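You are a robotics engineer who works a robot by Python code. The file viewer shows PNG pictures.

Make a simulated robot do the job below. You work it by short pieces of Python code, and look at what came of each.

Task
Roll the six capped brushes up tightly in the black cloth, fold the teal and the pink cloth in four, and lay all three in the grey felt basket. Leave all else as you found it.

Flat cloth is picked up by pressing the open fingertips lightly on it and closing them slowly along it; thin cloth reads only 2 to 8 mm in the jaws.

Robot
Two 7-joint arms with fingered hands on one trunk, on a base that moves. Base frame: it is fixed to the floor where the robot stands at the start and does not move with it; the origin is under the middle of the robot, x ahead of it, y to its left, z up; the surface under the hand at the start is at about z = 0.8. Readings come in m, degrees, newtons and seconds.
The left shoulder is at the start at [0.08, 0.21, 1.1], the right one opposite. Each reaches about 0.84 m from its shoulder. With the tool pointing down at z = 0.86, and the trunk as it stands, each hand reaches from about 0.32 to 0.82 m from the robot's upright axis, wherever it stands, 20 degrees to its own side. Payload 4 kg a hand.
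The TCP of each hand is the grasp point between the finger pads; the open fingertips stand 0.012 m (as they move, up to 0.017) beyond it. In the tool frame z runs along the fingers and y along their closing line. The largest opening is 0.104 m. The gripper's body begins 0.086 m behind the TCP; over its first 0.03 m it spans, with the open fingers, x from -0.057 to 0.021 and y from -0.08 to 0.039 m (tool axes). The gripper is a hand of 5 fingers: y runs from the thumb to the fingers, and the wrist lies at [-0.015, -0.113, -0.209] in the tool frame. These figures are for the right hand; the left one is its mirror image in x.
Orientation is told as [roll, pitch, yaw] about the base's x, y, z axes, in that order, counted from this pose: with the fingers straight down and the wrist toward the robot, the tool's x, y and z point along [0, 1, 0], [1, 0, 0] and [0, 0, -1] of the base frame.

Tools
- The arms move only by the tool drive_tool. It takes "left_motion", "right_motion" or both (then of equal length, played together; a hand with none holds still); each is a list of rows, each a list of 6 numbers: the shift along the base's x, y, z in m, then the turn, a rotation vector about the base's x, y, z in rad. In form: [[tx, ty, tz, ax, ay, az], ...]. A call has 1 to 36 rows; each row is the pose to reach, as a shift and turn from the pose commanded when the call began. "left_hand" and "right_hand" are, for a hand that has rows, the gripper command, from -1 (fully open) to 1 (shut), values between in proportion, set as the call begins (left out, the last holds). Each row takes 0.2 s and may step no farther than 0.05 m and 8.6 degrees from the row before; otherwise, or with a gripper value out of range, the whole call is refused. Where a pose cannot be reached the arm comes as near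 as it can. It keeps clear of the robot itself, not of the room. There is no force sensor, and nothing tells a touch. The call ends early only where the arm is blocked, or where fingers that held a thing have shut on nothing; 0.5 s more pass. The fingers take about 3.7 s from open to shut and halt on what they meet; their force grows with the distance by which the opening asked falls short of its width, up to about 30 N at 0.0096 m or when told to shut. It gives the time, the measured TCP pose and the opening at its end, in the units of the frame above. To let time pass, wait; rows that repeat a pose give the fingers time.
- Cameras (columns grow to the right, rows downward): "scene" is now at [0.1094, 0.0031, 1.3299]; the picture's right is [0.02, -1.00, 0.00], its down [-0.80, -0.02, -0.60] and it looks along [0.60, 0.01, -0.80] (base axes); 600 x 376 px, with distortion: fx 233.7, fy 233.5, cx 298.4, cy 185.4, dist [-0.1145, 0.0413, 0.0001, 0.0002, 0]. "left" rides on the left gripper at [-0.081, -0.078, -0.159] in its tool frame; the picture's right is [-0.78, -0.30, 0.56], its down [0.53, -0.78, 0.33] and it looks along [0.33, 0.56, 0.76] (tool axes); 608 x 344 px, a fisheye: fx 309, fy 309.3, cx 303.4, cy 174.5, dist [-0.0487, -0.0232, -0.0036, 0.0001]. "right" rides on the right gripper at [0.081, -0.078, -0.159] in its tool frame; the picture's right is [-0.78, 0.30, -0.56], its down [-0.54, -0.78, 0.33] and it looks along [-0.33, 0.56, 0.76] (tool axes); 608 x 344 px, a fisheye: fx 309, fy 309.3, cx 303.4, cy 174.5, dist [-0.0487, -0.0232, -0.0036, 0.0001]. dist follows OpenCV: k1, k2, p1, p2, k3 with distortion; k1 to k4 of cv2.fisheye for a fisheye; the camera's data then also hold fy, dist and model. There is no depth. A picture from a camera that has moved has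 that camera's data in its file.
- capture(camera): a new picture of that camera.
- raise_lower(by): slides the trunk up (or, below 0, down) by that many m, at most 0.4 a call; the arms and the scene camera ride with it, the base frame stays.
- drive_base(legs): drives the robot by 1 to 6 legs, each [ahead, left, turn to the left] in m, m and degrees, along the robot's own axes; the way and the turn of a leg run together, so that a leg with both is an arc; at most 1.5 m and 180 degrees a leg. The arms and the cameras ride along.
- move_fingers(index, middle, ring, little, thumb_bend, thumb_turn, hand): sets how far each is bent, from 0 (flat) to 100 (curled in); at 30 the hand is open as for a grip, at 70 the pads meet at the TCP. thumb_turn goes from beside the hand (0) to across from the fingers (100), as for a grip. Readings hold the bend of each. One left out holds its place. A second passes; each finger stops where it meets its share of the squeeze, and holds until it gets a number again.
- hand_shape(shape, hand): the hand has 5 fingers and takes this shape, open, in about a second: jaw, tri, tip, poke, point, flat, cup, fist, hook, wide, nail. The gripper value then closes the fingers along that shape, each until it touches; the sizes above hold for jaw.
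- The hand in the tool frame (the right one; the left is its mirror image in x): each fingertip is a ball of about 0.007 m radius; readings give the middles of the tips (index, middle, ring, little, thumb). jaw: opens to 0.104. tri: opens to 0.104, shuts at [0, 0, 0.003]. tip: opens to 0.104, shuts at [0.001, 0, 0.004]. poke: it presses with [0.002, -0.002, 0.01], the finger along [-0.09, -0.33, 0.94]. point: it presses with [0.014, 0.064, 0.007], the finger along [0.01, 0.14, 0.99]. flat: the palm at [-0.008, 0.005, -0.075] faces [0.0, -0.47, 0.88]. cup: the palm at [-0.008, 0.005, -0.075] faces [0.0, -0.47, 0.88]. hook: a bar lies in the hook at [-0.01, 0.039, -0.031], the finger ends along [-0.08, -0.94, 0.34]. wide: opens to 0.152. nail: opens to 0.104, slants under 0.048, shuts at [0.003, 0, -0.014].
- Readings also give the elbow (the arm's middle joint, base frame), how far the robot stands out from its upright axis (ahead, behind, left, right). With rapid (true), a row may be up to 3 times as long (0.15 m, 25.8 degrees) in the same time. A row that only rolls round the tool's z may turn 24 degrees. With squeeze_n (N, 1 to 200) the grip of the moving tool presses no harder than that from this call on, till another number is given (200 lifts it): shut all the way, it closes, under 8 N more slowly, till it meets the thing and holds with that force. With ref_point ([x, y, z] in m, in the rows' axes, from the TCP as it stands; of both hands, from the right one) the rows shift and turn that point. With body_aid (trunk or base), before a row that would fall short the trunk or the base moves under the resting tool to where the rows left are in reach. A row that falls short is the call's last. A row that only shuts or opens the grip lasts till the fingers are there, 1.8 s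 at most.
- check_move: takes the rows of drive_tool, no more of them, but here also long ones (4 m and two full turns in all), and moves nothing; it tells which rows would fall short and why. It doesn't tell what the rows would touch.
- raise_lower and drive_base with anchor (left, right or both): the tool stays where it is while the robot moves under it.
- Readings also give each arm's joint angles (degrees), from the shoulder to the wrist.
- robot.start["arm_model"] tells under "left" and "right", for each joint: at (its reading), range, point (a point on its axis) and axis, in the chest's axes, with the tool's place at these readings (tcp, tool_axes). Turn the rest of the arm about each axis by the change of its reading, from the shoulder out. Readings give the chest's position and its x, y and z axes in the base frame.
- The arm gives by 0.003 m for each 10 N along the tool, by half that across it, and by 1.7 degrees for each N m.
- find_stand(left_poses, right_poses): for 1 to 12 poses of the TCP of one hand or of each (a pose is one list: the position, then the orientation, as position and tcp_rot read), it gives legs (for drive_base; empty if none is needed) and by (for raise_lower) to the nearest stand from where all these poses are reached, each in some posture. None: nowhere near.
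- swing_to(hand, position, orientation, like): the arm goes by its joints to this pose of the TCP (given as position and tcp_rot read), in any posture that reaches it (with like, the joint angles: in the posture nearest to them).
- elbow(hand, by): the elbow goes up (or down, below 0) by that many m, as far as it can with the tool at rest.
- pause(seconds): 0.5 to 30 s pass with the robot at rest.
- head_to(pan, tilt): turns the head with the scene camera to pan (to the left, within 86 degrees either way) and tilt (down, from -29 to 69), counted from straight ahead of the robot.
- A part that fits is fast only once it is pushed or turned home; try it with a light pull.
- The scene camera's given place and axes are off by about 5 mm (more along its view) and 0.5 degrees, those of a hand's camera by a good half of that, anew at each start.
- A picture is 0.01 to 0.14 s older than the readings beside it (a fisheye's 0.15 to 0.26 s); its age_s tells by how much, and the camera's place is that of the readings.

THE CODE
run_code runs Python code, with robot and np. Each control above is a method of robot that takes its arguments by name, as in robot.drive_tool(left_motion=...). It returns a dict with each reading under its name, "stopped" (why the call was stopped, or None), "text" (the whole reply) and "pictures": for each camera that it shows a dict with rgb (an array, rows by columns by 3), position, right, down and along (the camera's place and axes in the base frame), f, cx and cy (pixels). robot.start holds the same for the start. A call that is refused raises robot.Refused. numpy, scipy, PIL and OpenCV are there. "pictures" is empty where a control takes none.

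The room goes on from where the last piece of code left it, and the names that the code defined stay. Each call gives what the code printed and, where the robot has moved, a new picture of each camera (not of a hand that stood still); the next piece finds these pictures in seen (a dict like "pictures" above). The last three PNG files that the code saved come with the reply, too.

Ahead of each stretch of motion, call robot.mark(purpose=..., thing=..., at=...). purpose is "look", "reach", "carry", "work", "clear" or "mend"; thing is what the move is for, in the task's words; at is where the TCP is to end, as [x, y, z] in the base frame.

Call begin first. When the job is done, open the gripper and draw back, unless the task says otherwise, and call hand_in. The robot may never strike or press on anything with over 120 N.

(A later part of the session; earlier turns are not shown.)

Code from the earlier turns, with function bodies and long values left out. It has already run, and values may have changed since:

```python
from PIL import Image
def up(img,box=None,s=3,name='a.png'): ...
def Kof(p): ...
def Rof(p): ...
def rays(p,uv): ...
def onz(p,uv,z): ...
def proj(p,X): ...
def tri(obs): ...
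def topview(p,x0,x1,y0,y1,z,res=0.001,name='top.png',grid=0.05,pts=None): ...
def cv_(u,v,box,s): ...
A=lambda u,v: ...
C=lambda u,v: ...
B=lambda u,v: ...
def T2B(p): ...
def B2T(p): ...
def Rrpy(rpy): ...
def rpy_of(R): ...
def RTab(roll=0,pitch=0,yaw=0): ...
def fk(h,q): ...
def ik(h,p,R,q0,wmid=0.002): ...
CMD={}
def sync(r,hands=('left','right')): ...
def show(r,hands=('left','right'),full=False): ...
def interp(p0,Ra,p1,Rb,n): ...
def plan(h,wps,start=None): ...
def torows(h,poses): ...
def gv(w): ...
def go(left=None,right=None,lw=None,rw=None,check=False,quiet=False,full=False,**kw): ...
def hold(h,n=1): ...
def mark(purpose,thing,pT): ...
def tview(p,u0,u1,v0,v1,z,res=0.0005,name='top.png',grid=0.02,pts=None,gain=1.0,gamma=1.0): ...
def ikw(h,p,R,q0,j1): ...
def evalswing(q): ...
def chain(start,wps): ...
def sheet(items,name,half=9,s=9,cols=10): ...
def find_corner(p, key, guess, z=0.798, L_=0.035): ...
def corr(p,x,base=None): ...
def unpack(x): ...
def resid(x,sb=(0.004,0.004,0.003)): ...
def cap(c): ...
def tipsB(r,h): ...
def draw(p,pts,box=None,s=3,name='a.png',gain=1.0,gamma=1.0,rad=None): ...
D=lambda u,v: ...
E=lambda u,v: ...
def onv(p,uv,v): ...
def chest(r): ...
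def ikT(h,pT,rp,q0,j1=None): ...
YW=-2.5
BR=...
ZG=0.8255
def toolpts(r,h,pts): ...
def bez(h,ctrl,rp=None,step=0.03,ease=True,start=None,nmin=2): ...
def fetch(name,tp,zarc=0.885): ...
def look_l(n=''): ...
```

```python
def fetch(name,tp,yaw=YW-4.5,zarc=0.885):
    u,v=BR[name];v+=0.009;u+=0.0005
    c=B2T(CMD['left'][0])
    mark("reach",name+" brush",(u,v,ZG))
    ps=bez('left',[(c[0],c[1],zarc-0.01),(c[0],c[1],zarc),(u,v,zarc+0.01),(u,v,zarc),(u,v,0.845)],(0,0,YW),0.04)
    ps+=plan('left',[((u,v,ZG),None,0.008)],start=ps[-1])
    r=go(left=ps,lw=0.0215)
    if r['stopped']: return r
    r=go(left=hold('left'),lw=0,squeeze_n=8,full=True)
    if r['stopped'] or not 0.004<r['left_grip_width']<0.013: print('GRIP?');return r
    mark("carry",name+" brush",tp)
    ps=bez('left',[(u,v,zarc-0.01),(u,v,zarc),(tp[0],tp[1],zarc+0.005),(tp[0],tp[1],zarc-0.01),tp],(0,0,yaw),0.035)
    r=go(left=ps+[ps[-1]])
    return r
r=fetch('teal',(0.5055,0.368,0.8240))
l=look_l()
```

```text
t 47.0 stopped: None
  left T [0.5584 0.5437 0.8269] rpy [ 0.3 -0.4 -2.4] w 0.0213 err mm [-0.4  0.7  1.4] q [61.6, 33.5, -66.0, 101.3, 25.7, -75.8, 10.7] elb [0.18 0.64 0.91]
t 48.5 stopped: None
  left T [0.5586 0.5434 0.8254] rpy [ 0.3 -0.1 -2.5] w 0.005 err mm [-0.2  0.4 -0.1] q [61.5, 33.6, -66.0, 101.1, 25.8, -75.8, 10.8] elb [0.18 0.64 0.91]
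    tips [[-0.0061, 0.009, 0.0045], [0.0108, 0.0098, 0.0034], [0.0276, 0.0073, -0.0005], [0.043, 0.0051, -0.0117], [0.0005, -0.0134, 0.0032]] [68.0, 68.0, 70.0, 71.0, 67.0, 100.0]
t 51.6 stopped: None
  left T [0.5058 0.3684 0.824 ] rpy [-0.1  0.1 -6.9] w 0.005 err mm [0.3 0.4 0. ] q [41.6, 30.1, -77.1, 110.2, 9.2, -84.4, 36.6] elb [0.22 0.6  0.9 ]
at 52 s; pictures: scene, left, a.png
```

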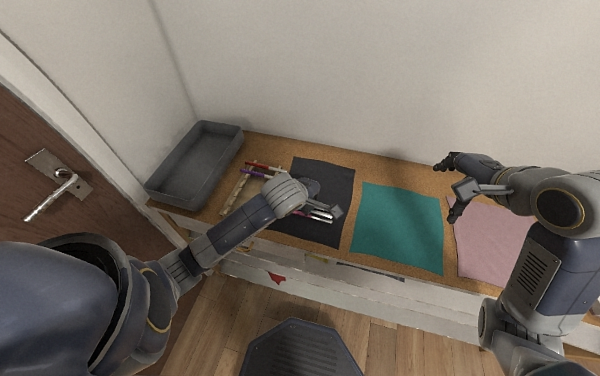

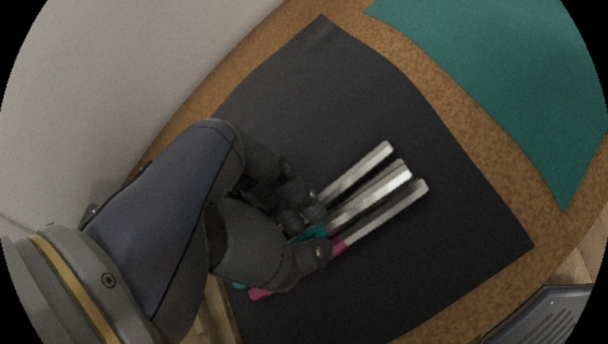

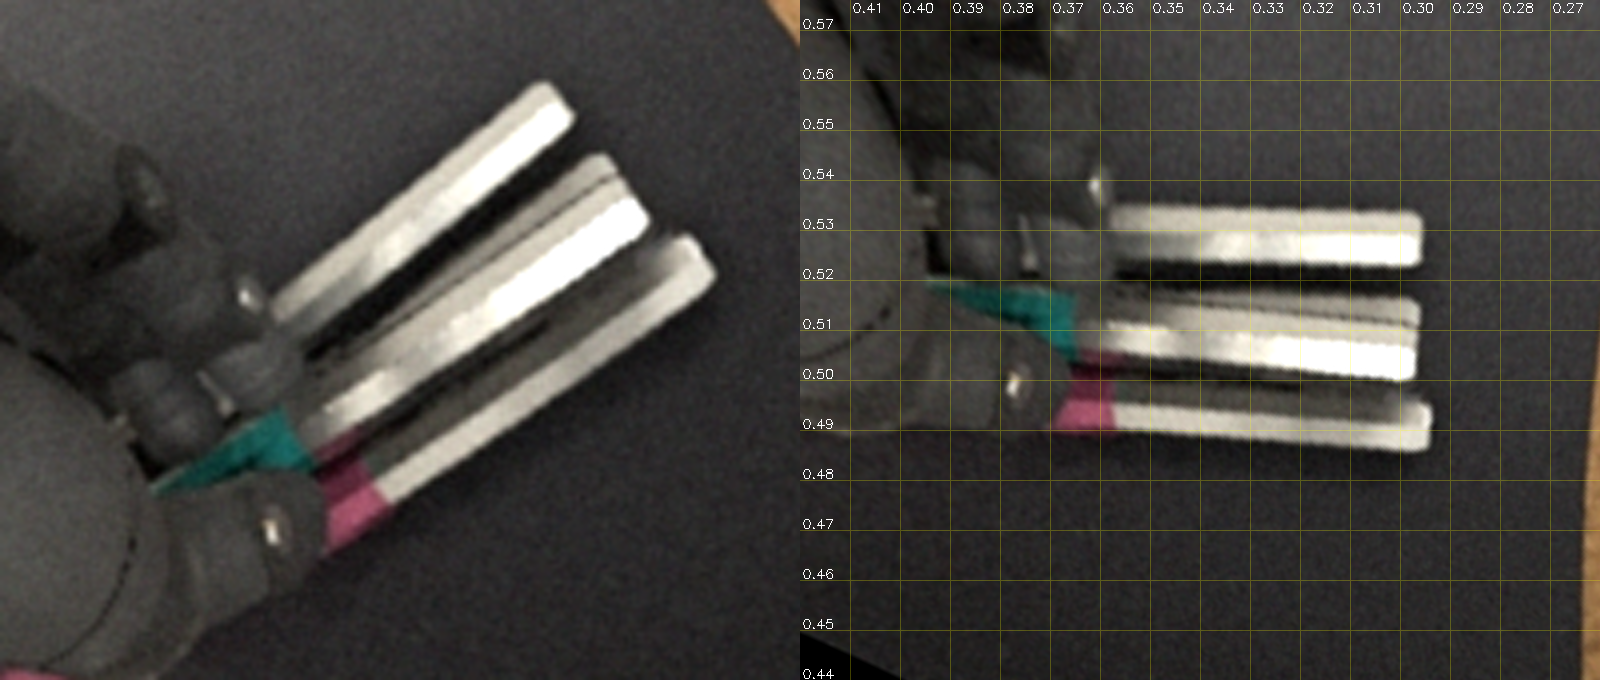

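```python
mark("clear","teal brush",(0.5055,0.368,0.824))
r=go(left=hold('left',2),lw=0.0215)
l=look_l()
```

```text
t 52.9 stopped: None
  left T [0.5058 0.3679 0.8245] rpy [-0.1  0.1 -6.9] w 0.0194 err mm [ 0.3 -0.1  0.5] q [41.5, 30.1, -77.0, 110.3, 9.2, -84.5, 36.7] elb [0.22 0.6  0.9 ]
at 53 s; pictures: scene, left, a.png
```

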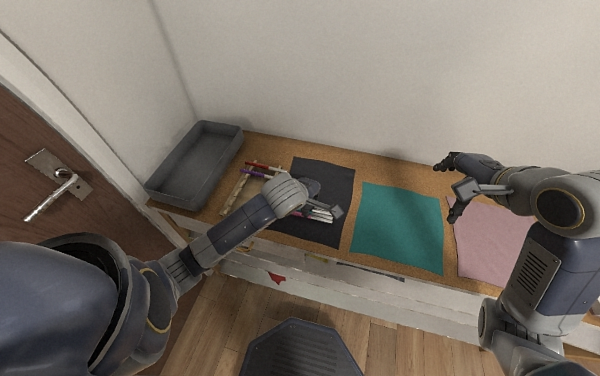

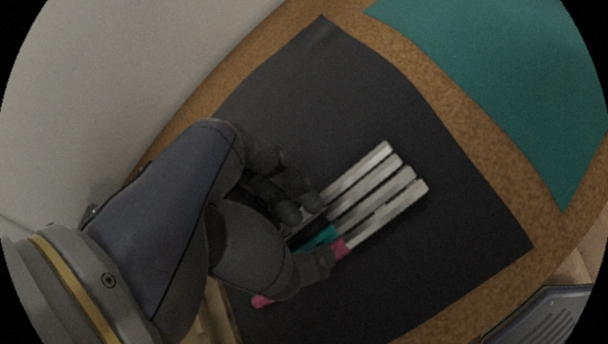

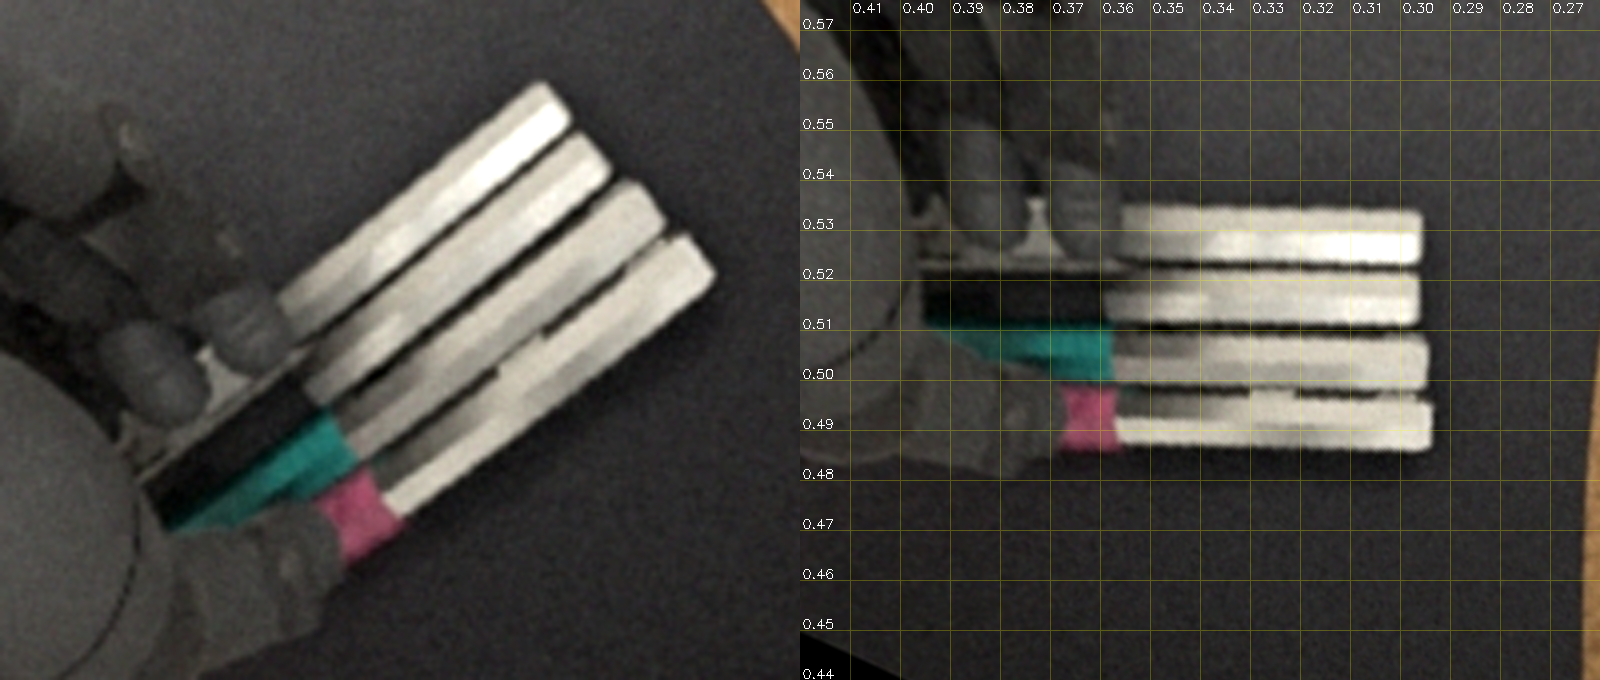

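```python
r=fetch('purple',(0.5130,0.368,0.8235),yaw=-4.0)
l=look_l()
```

```text
t 55.6 stopped: None
  left T [0.5946 0.5414 0.8271] rpy [-0.1 -0.1 -2.4] w 0.0218 err mm [0.3 0.4 1.6] q [54.0, 39.1, -62.5, 93.3, 28.2, -73.2, 12.9] elb [0.22 0.65 0.92]
t 56.8 stopped: None
  left T [0.5941 0.5414 0.8266] rpy [ 0.   0.1 -2.5] w 0.0064 err mm [-0.2  0.4  1.1] q [54.0, 39.1, -62.6, 93.3, 28.2, -73.4, 12.9] elb [0.22 0.65 0.92]
    tips [[-0.0061, 0.0103, 0.0036], [0.0113, 0.0097, 0.004], [0.029, 0.009, 0.001], [0.0422, 0.0073, -0.0123], [-0.0003, -0.0107, 0.0027]] [67.0, 68.0, 69.0, 71.0, 67.0, 100.0]
t 59.3 stopped: None
  left T [0.5126 0.3682 0.8241] rpy [ 0.1 -0.2 -3.8] w 0.0063 err mm [-0.4  0.2  0.6] q [39.0, 31.1, -75.9, 108.9, 7.6, -85.5, 40.4] elb [0.23 0.6  0.9 ]
at 59 s; pictures: scene, left, a.png
```

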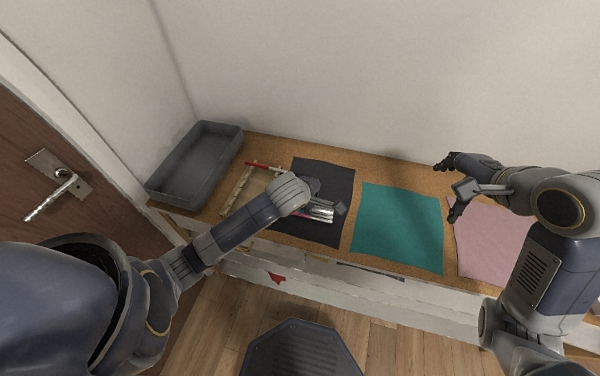

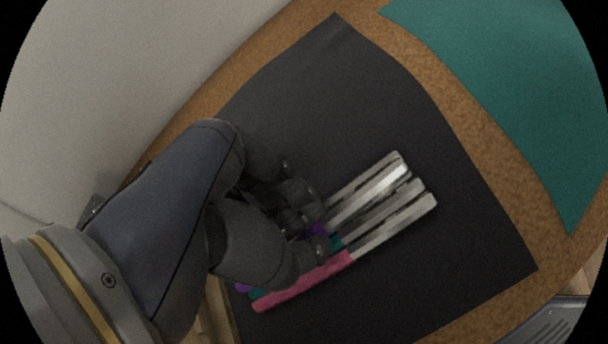

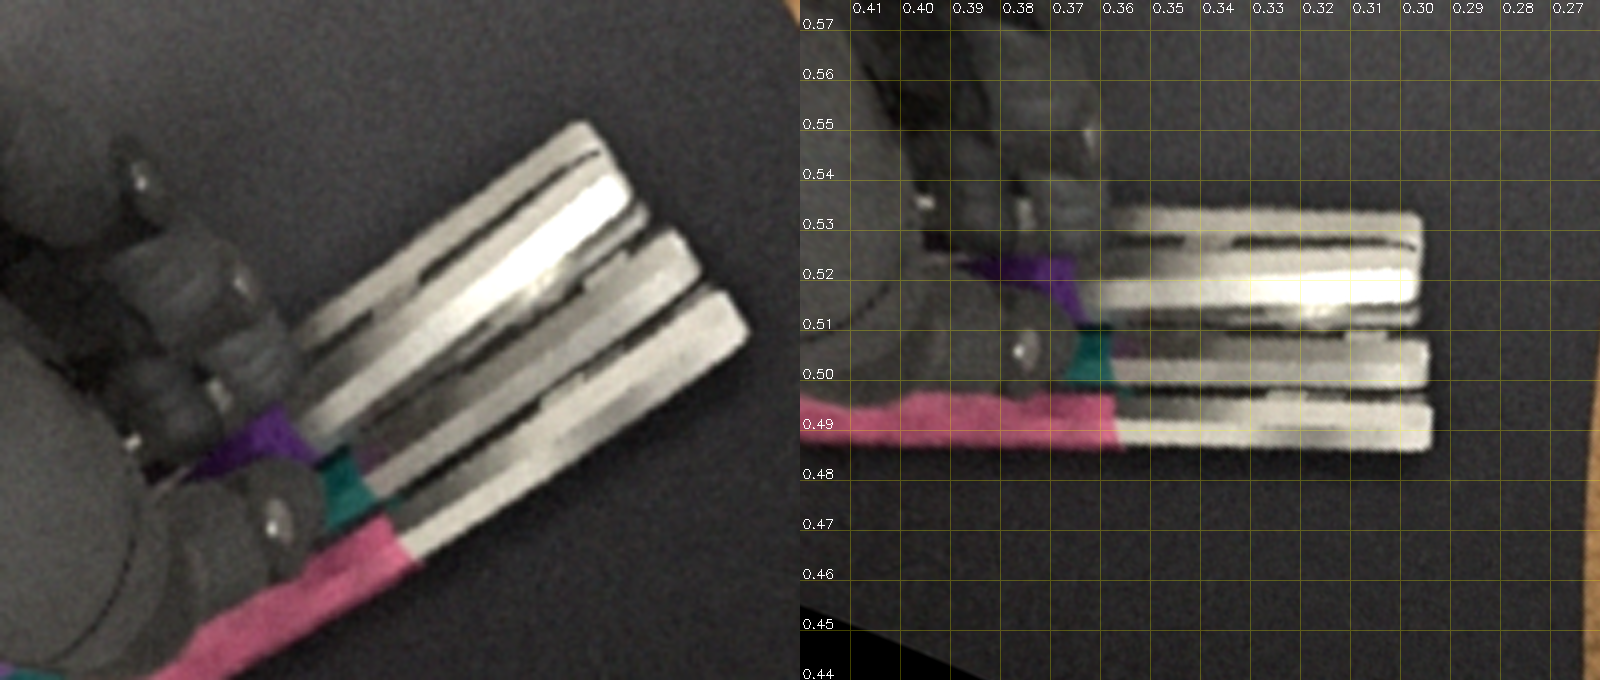

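```python
r=go(left=plan('left',[((0.5125,0.368,0.8230),(0,0,-7.3),0.01,1)]))
mark("clear","purple brush",(0.5125,0.368,0.823))
r=go(left=hold('left',2),lw=0.0215)
l=look_l()
```

```text
t 59.8 stopped: None
  left T [0.5122 0.3686 0.8235] rpy [ 0.2 -0.1 -6.8] w 0.0056 err mm [-0.3  0.6  0.5] q [40.6, 31.2, -76.4, 109.0, 9.7, -83.9, 37.1] elb [0.23 0.6  0.9 ]
t 61.3 stopped: None
  left T [0.5124 0.3687 0.8236] rpy [ 0.1 -0.1 -6.8] w 0.0216 err mm [-0.1  0.7  0.6] q [40.6, 31.2, -76.4, 109.0, 9.7, -83.9, 37.0] elb [0.23 0.6  0.9 ]
at 61 s; pictures: scene, left, a.png
```

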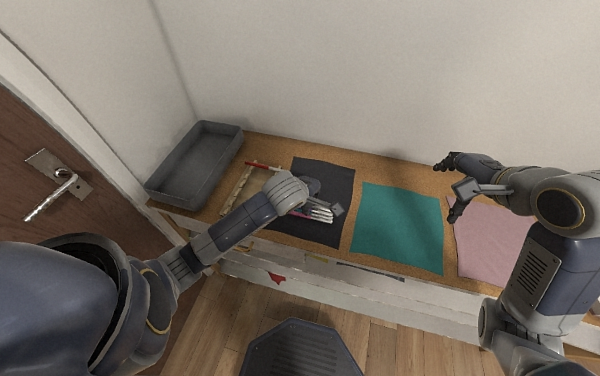

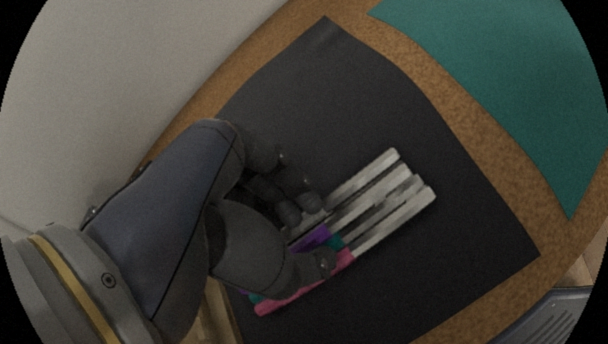

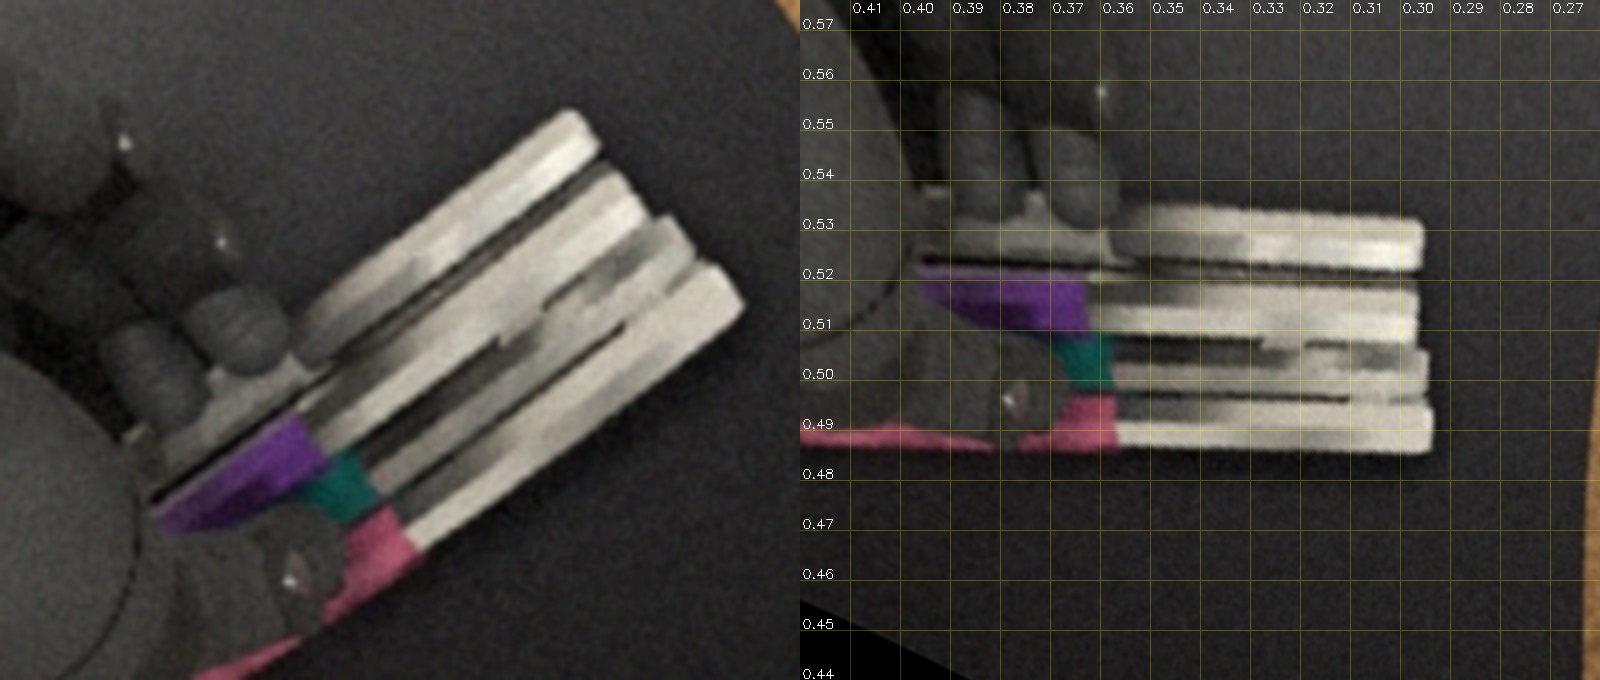

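```python
def fetch(name,tp,rp,zarc=0.885):
    u,v=BR[name];v+=0.009;u+=0.0005
    c=B2T(CMD['left'][0])
    mark("reach",name+" brush",(u,v,ZG))
    ps=bez('left',[(c[0],c[1],zarc-0.01),(c[0],c[1],zarc),(u,v,zarc+0.01),(u,v,zarc),(u,v,0.845)],(0,0,YW),0.04)
    ps+=plan('left',[((u,v,ZG),None,0.008)],start=ps[-1])
    r=go(left=ps,lw=0.0215)
    if r['stopped']: return r
    r=go(left=hold('left'),lw=0,squeeze_n=8,full=True)
    if r['stopped'] or not 0.004<r['left_grip_width']<0.013: print('GRIP?');return r
    mark("carry",name+" brush",tp)
    ps=bez('left',[(u,v,zarc-0.01),(u,v,zarc),(tp[0],tp[1],zarc+0.005),(tp[0],tp[1],zarc-0.01),tp],rp,0.035)
    r=go(left=ps+[ps[-1]])
    return r
r=fetch('red',(0.4975,0.368,0.8275),(0,-22,-6))
l=look_l()
```

```text
t 64.1 stopped: None
  left T [0.63   0.5402 0.8255] rpy [ 0.1 -0.2 -2.5] w 0.022 err mm [0.3 1.2 0. ] q [47.5, 43.6, -59.8, 85.0, 29.7, -70.1, 13.6] elb [0.24 0.65 0.94]
t 65.4 stopped: None
  left T [0.6297 0.5403 0.826 ] rpy [ 0.2 -0.2 -2.6] w 0.008 err mm [0.  1.3 0.5] q [47.6, 43.6, -59.8, 85.1, 29.7, -70.1, 13.5] elb [0.24 0.65 0.94]
    tips [[-0.0063, 0.0096, 0.0048], [0.0116, 0.0102, 0.0044], [0.0279, 0.0078, 0.0009], [0.0421, 0.0083, -0.0124], [0.0003, -0.0115, 0.0023]] [68.0, 68.0, 69.0, 71.0, 67.0, 100.0]
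t 68.1 stopped: None
  left T [0.4974 0.3687 0.828 ] rpy [ -0.2 -21.8  -5.9] w 0.0074 err mm [-0.1  0.7  0.5] q [83.7, 21.6, -122.6, 117.8, -20.2, -59.6, 45.3] elb [0.12 0.61 0.88]
at 68 s; pictures: scene, left, a.png
```

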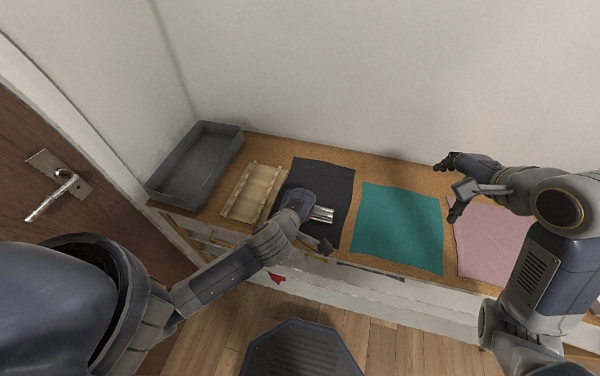

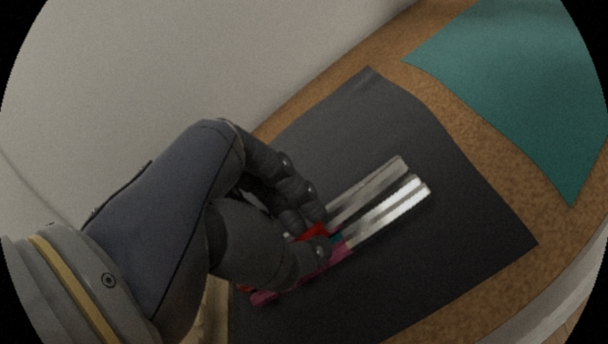

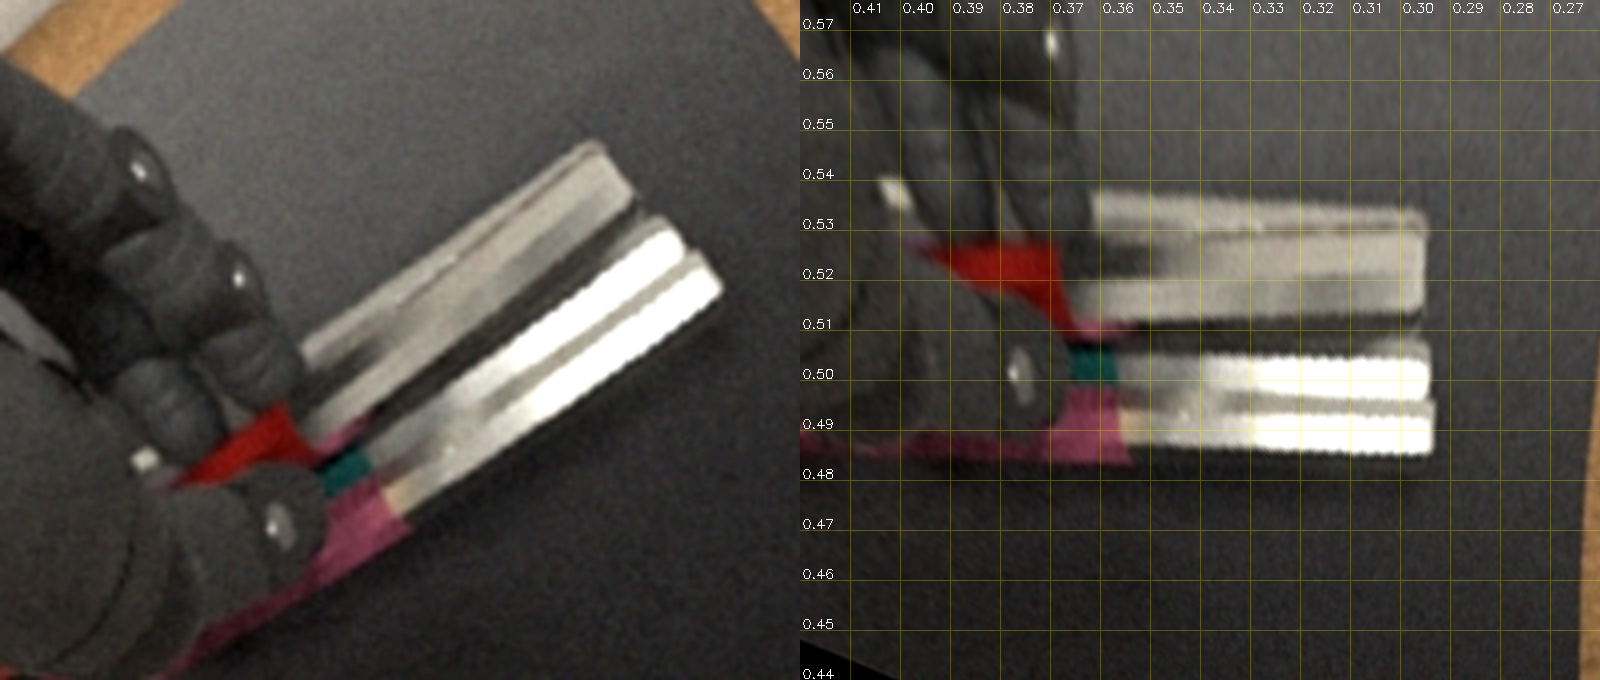

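```python
r=go(left=plan('left',[((0.4990,0.368,0.8270),(0,-22,-9),0.01,1)]))
mark("clear","red brush",(0.499,0.368,0.827))
r=go(left=hold('left',2),lw=0.0215)
l=look_l()
```

```text
t 68.7 stopped: None
  left T [0.4987 0.3686 0.8275] rpy [  0.1 -22.1  -9. ] w 0.0073 err mm [-0.3  0.6  0.5] q [83.5, 24.0, -121.8, 117.8, -16.8, -56.6, 43.6] elb [0.12 0.62 0.89]
t 70.1 stopped: None
  left T [0.4988 0.3687 0.8275] rpy [ -0.  -22.1  -9. ] w 0.0211 err mm [-0.2  0.7  0.5] q [83.5, 24.0, -121.8, 117.8, -16.8, -56.6, 43.6] elb [0.12 0.62 0.89]
at 70 s; pictures: scene, left, a.png
```

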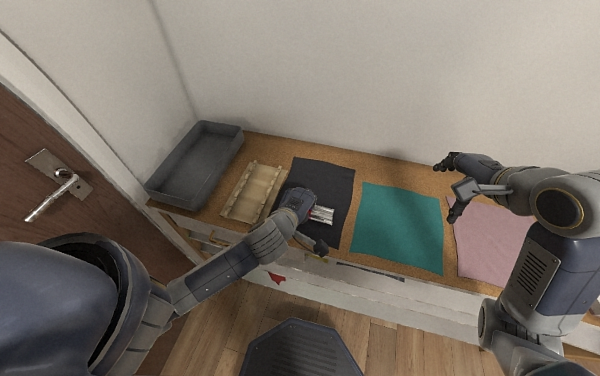

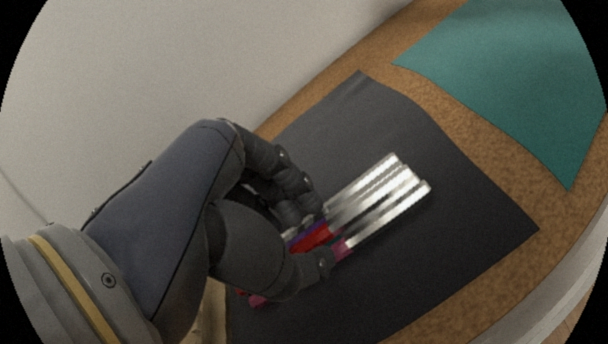

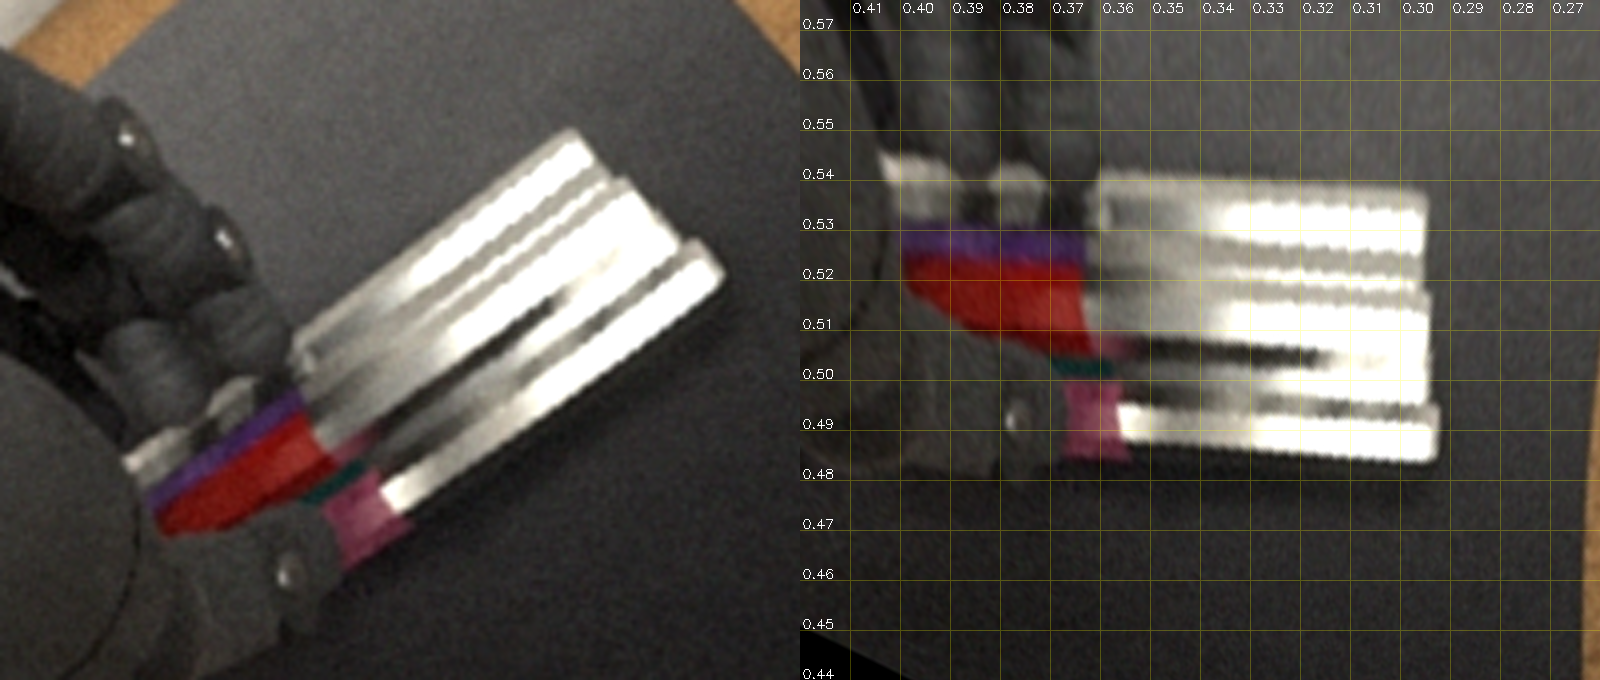

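```python
def pad(ps,n): return ps+[ps[-1]]*(n-len(ps))
LP=(0.4255+0.004+0.0188,0.449);RP=(0.419+0.004+0.0188,0.297)
pl=bez('left',[(0.497,0.369,0.87),(0.47,0.42,0.88),(LP[0],LP[1],0.88),(LP[0],LP[1],0.835)],(0,-2,-24),0.02,nmin=12)
pr=bez('right',[(0.46,0.18,0.98),(RP[0],RP[1]-0.02,0.92),(RP[0],RP[1],0.835)],(0,-2,20),0.03,nmin=15)
print(len(pl),len(pr))
c=go(left=pl,right=pr,check=True)
n=max(len(pl),len(pr))
def camp(h,ps): return np.array([p+R@np.array([0.081 if h=='right' else -0.081,-0.078,-0.159]) for p,R in ps])
print(np.linalg.norm(camp('left',pad(pl,n))-camp('right',pad(pr,n)),axis=1))
if c['text'].startswith('every'):
    mark("reach","near edge of the black cloth",(LP[0],LP[1],0.81))
    r=go(left=pl,right=pr,lw=0.026,rw=0.026,full=True)
    l=cap('left');rc=cap('right');p=cap('scene')
    tview(l,0.38,0.60,0.24,0.52,0.7986,0.0003,'a.png',0.02,gain=1.7,pts=B2T(tipsB(r,'left')))
    tview(rc,0.38,0.60,0.24,0.52,0.7986,0.0003,'b.png',0.02,gain=1.7,pts=B2T(tipsB(r,'right')))
```

```text
12 15
15 rows every row is in reach
left fingertips at the last pose, as now bent (base frame): [[0.513, 0.376, 0.832], [0.521, 0.391, 0.832], [0.53, 0.404, 0.836], [0.539, 0.417, 0.848], [0.484, 0.4, 0.832]]
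right fingertips at the last pose, as now bent (base frame): [[0.529, 0.259, 0.835], [0.534, 0.242, 0.834], [0.538, 0.226, 0.838], [0.539, 0.21, 0.857], [0.417, 0.227, 0.831]]
[0.2614 0.2435 0.2237 0.2044 0.1863 0.1697 0.1548 0.1416 0.1292 0.1155 0.1009 0.087  0.0747 0.0675 0.0645]
t 74.3 stopped: None
  left T [0.4483 0.4497 0.835 ] rpy [ -0.2  -2.  -23.9] w 0.0255 err mm [-0.   0.7  0. ] q [84.9, 38.3, -101.0, 123.3, 33.5, -70.8, 10.2] elb [0.12 0.68 0.93]
    tips [[-0.0056, 0.0192, 0.0044], [0.0113, 0.0199, 0.0038], [0.026, 0.0194, 0.0006], [0.0431, 0.0241, -0.0123], [-0.0006, -0.021, 0.0027]] [60.0, 60.0, 60.0, 60.0, 61.0, 100.0]
  right T [0.4408 0.2961 0.8356] rpy [ 0.1 -2.1 19.9] w 0.0269 err mm [-1.  -0.9  0.6] q [17.7, 17.8, -65.9, 114.6, -3.7, -87.9, 31.8] elb [0.2  0.03 0.87]
    tips [[0.0064, 0.0209, 0.0039], [-0.0122, 0.0205, 0.0039], [-0.0274, 0.0212, 0.0008], [-0.0416, 0.0232, -0.0123], [0.0003, -0.0207, 0.0031]] [60.0, 60.0, 60.0, 60.0, 60.0, 100.0]
at 74 s; pictures: scene, right, left, a.png, b.png
```

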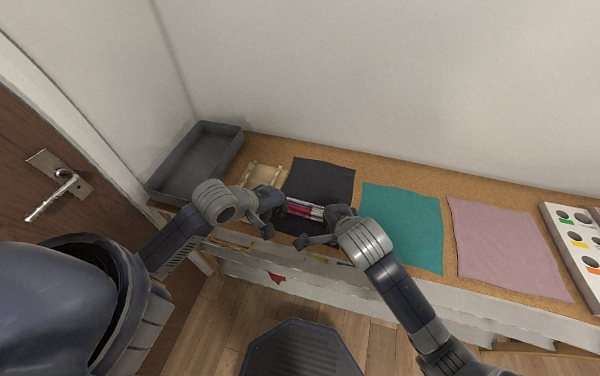

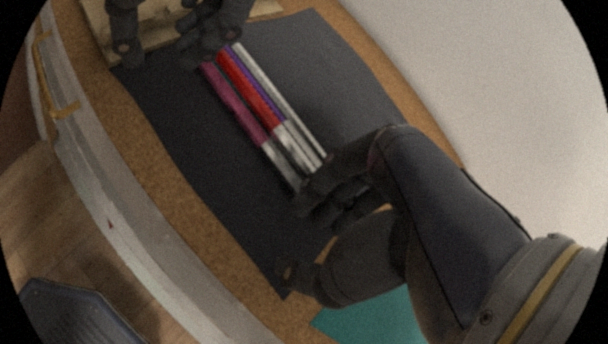

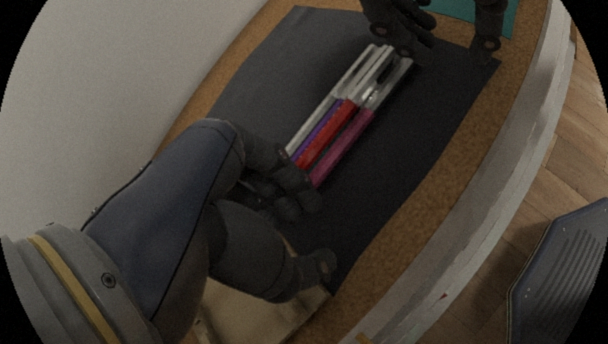

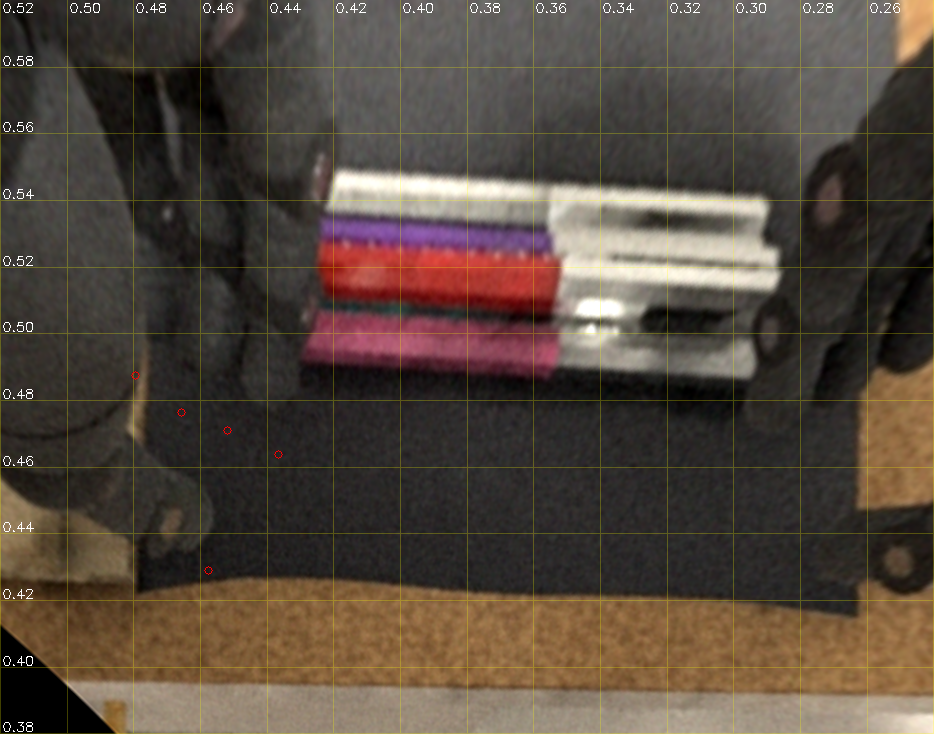

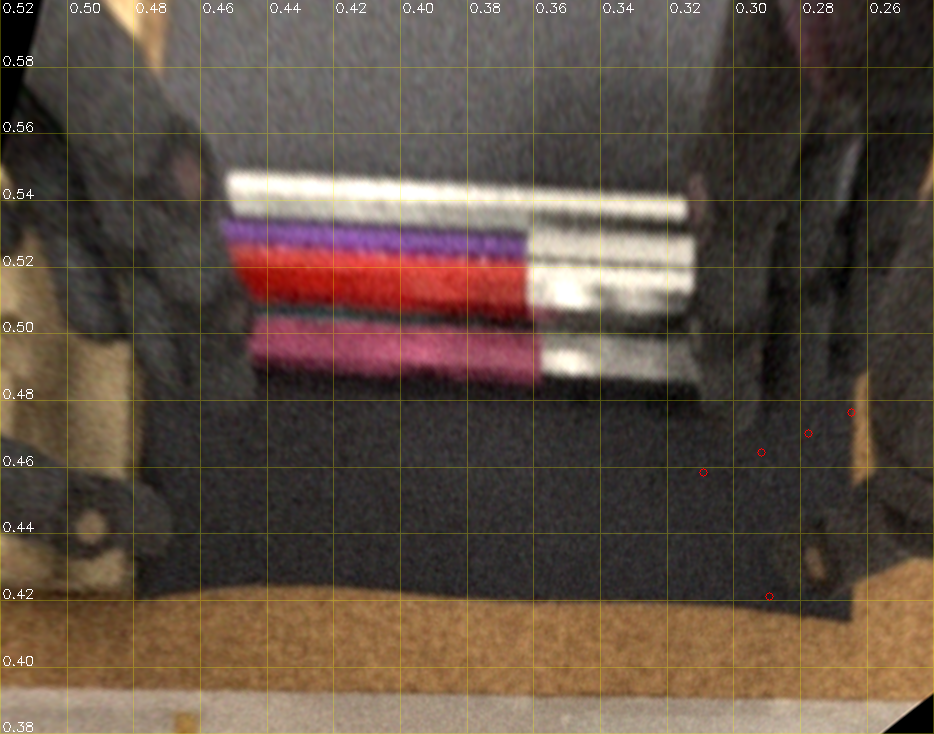

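```python
LP=(0.4495,0.449);RP=(0.4445,0.297)
r=go(left=plan('left',[((*LP,0.815),None,0.008),((*LP,0.8085),None,0.0035)]),right=plan('right',[((*RP,0.815),None,0.008),((*RP,0.8085),None,0.0035)]),full=True)
def tipsT(r,h): return B2T(tipsB(r,h))
print(tipsT(r,'left'));print(tipsT(r,'right'))
```

```text
t 75.5 stopped: None
  left T [0.449  0.4489 0.8121] rpy [ -0.1  -2.2 -23.9] w 0.026 err mm [-0.5 -0.1  3.6] q [88.3, 37.2, -106.4, 120.5, 31.1, -66.1, 9.0] elb [0.11 0.67 0.92]
    tips [[-0.0056, 0.0192, 0.0044], [0.0113, 0.0199, 0.0038], [0.026, 0.0194, 0.0006], [0.0431, 0.0241, -0.0123], [0.0012, -0.0211, 0.003]] [60.0, 60.0, 60.0, 60.0, 60.0, 100.0]
  right T [0.4432 0.2962 0.813 ] rpy [ 0.2 -2.3 19.9] w 0.0273 err mm [-1.3 -0.8  4.5] q [21.8, 14.2, -68.8, 111.9, -5.8, -82.4, 30.1] elb [0.18 0.03 0.87]
    tips [[0.0064, 0.0209, 0.0039], [-0.0122, 0.0205, 0.0039], [-0.0274, 0.0212, 0.0008], [-0.0416, 0.0232, -0.0123], [0.0003, -0.0207, 0.0031]] [60.0, 60.0, 60.0, 60.0, 60.0, 100.0]
[[0.4644 0.436  0.8085]
 [0.4718 0.4511 0.809 ]
 [0.4772 0.4648 0.8122]
 [0.488  0.4788 0.8252]
 [0.4303 0.4585 0.8083]]
[[0.4608 0.3094 0.81  ]
 [0.4667 0.2918 0.8099]
 [0.4725 0.2777 0.813 ]
 [0.4787 0.2648 0.8261]
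 [0.4237 0.2895 0.8091]]
at 76 s; pictures: scene, right, left
```

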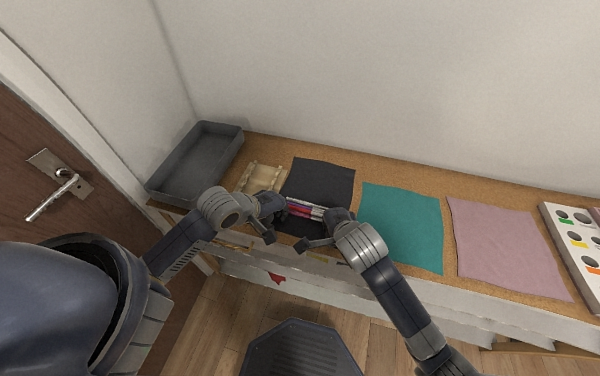

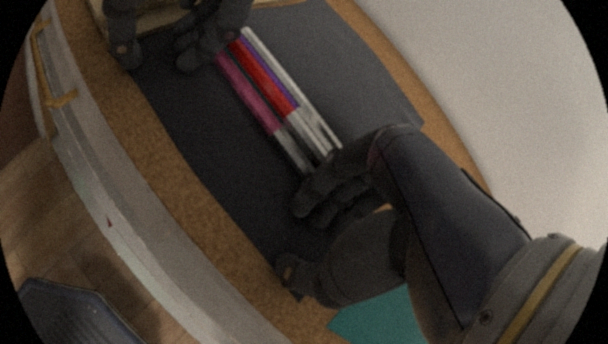

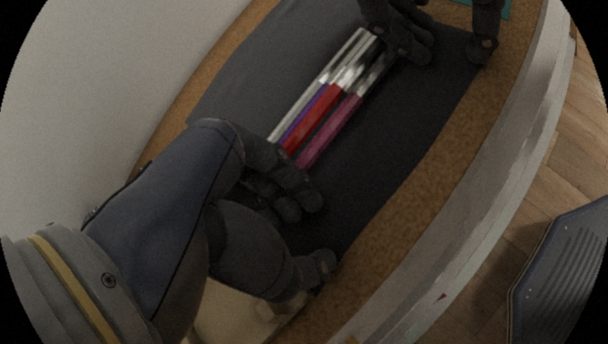

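```python
ZL,ZR=0.8105,0.8113
r=go(left=plan('left',[((*LP,ZL),None,0.01)])*7,right=plan('right',[((*RP,ZR),None,0.01)])*7,lw=0,rw=0,squeeze_n=12,full=True)
def both(box=(230,130,430,330),s=4,gain=2.2,gamma=0.9,name='a.png'):
    l=cap('left');rc=cap('right');W=608
    a=draw(l,None,box,s,None,gain,gamma);b=draw(rc,None,(W-box[2],box[1],W-box[0],box[3]),s,None,gain,gamma)
    Image.fromarray(np.hstack([a,b])).save(name);return l,rc
l,rc=both((260,0,560,320),3)
```

```text
t 77.4 stopped: None
  left T [0.4484 0.4492 0.8123] rpy [ -0.2  -1.9 -24. ] w 0.0 err mm [-1.1  0.2  1.8] q [87.9, 37.3, -105.9, 120.5, 31.5, -66.7, 9.0] elb [0.11 0.68 0.92]
    tips [[-0.007, 0.0004, 0.0025], [0.0108, -0.0001, 0.0026], [0.0271, 0.0003, 0.0003], [0.0431, 0.0019, -0.0125], [0.0007, -0.0072, 0.004]] [71.0, 72.0, 72.0, 72.0, 70.0, 100.0]
  right T [0.4431 0.2965 0.8122] rpy [ 0.1 -2.  19.9] w 0.0 err mm [-1.4 -0.5  0.9] q [21.5, 14.5, -68.6, 111.7, -5.6, -82.7, 30.3] elb [0.18 0.03 0.87]
    tips [[0.0053, -0.0012, 0.0033], [-0.0109, -0.0013, 0.0025], [-0.0278, -0.0003, 0.0014], [-0.0429, 0.0009, -0.012], [0.0004, -0.0124, 0.002]] [71.0, 72.0, 72.0, 72.0, 66.0, 100.0]
at 78 s; pictures: scene, right, left, a.png
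```

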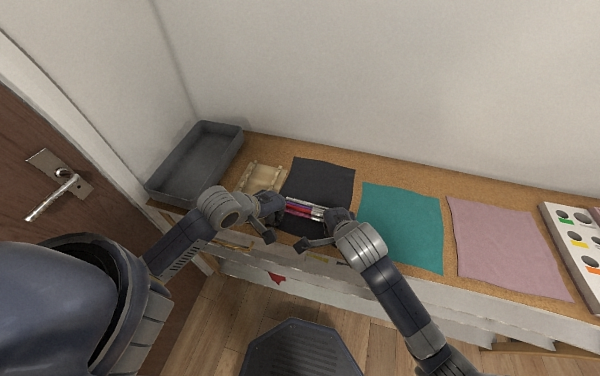

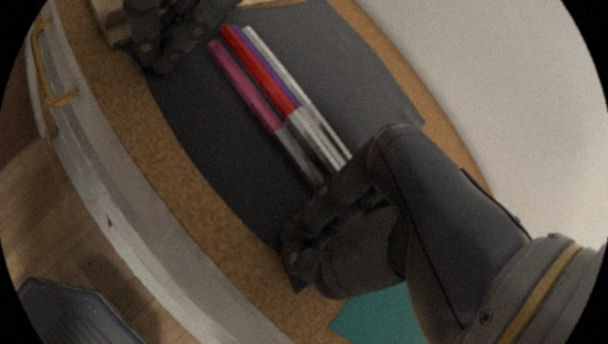

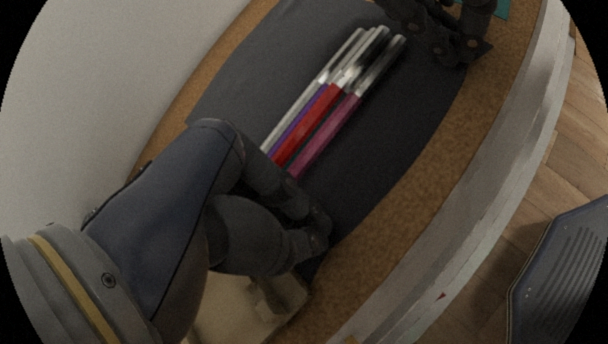

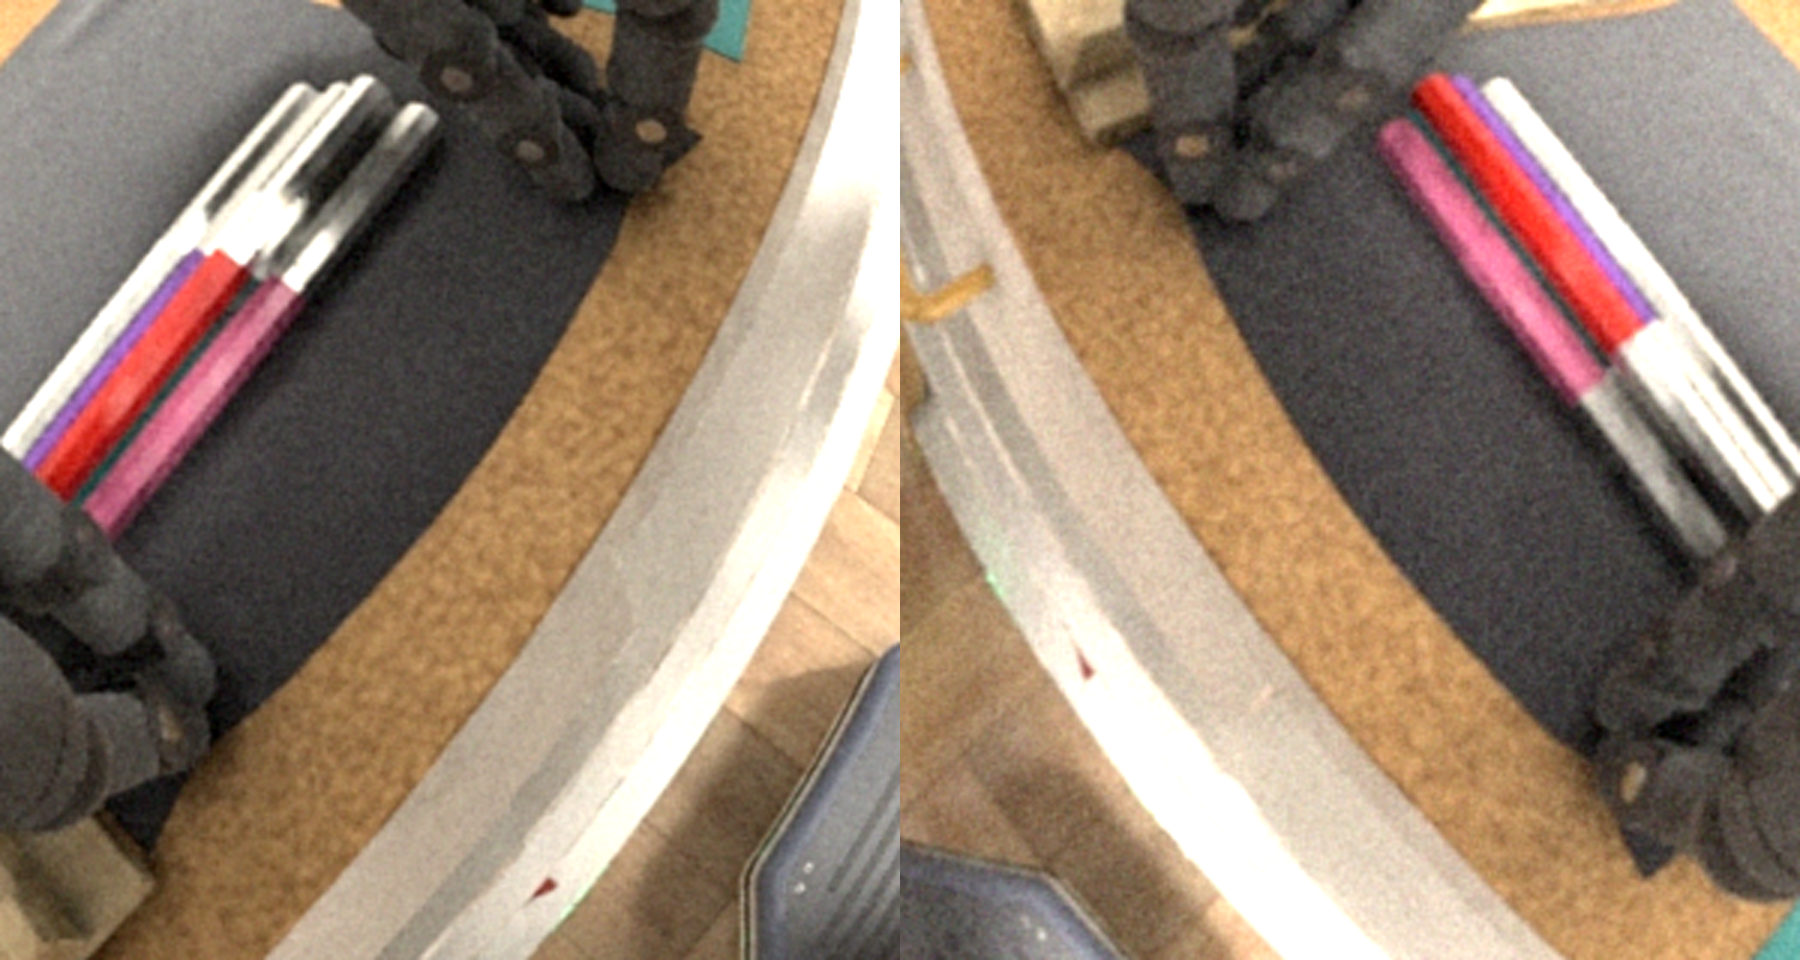

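```python
mark("work","black cloth: fold its near edge over the brushes",(0.53,0.449,0.835))
r=go(left=plan('left',[((LP[0]+0.006,LP[1],0.832),None,0.006)]),right=plan('right',[((RP[0]+0.006,RP[1],0.832),None,0.006)]),full=True)
l,rc=both((260,0,560,320),3)
```

```text
t 79.0 stopped: None
  left T [0.4554 0.4489 0.8323] rpy [ -0.2  -2.  -23.9] w 0.0 err mm [-0.1 -0.1  0.3] q [83.1, 38.0, -99.5, 121.7, 33.5, -70.6, 10.0] elb [0.13 0.68 0.92]
    tips [[-0.0056, 0.0014, 0.0043], [0.0111, 0.0036, 0.0041], [0.0271, 0.005, 0.0008], [0.0422, 0.006, -0.0117], [0.0021, -0.0081, 0.0027]] [70.0, 71.0, 71.0, 71.0, 70.0, 100.0]
  right T [0.4491 0.2969 0.8328] rpy [ 0.1 -2.1 19.9] w 0.0 err mm [-1.4 -0.1  0.8] q [17.9, 19.5, -66.0, 113.0, -2.3, -86.9, 32.4] elb [0.21 0.02 0.87]
    tips [[0.0061, 0.0031, 0.004], [-0.0108, 0.0026, 0.0035], [-0.0278, 0.0043, 0.0004], [-0.0422, 0.0047, -0.0121], [-0.0004, -0.0083, 0.0024]] [70.0, 71.0, 71.0, 71.0, 67.0, 100.0]
at 79 s; pictures: scene, right, left, a.png
```

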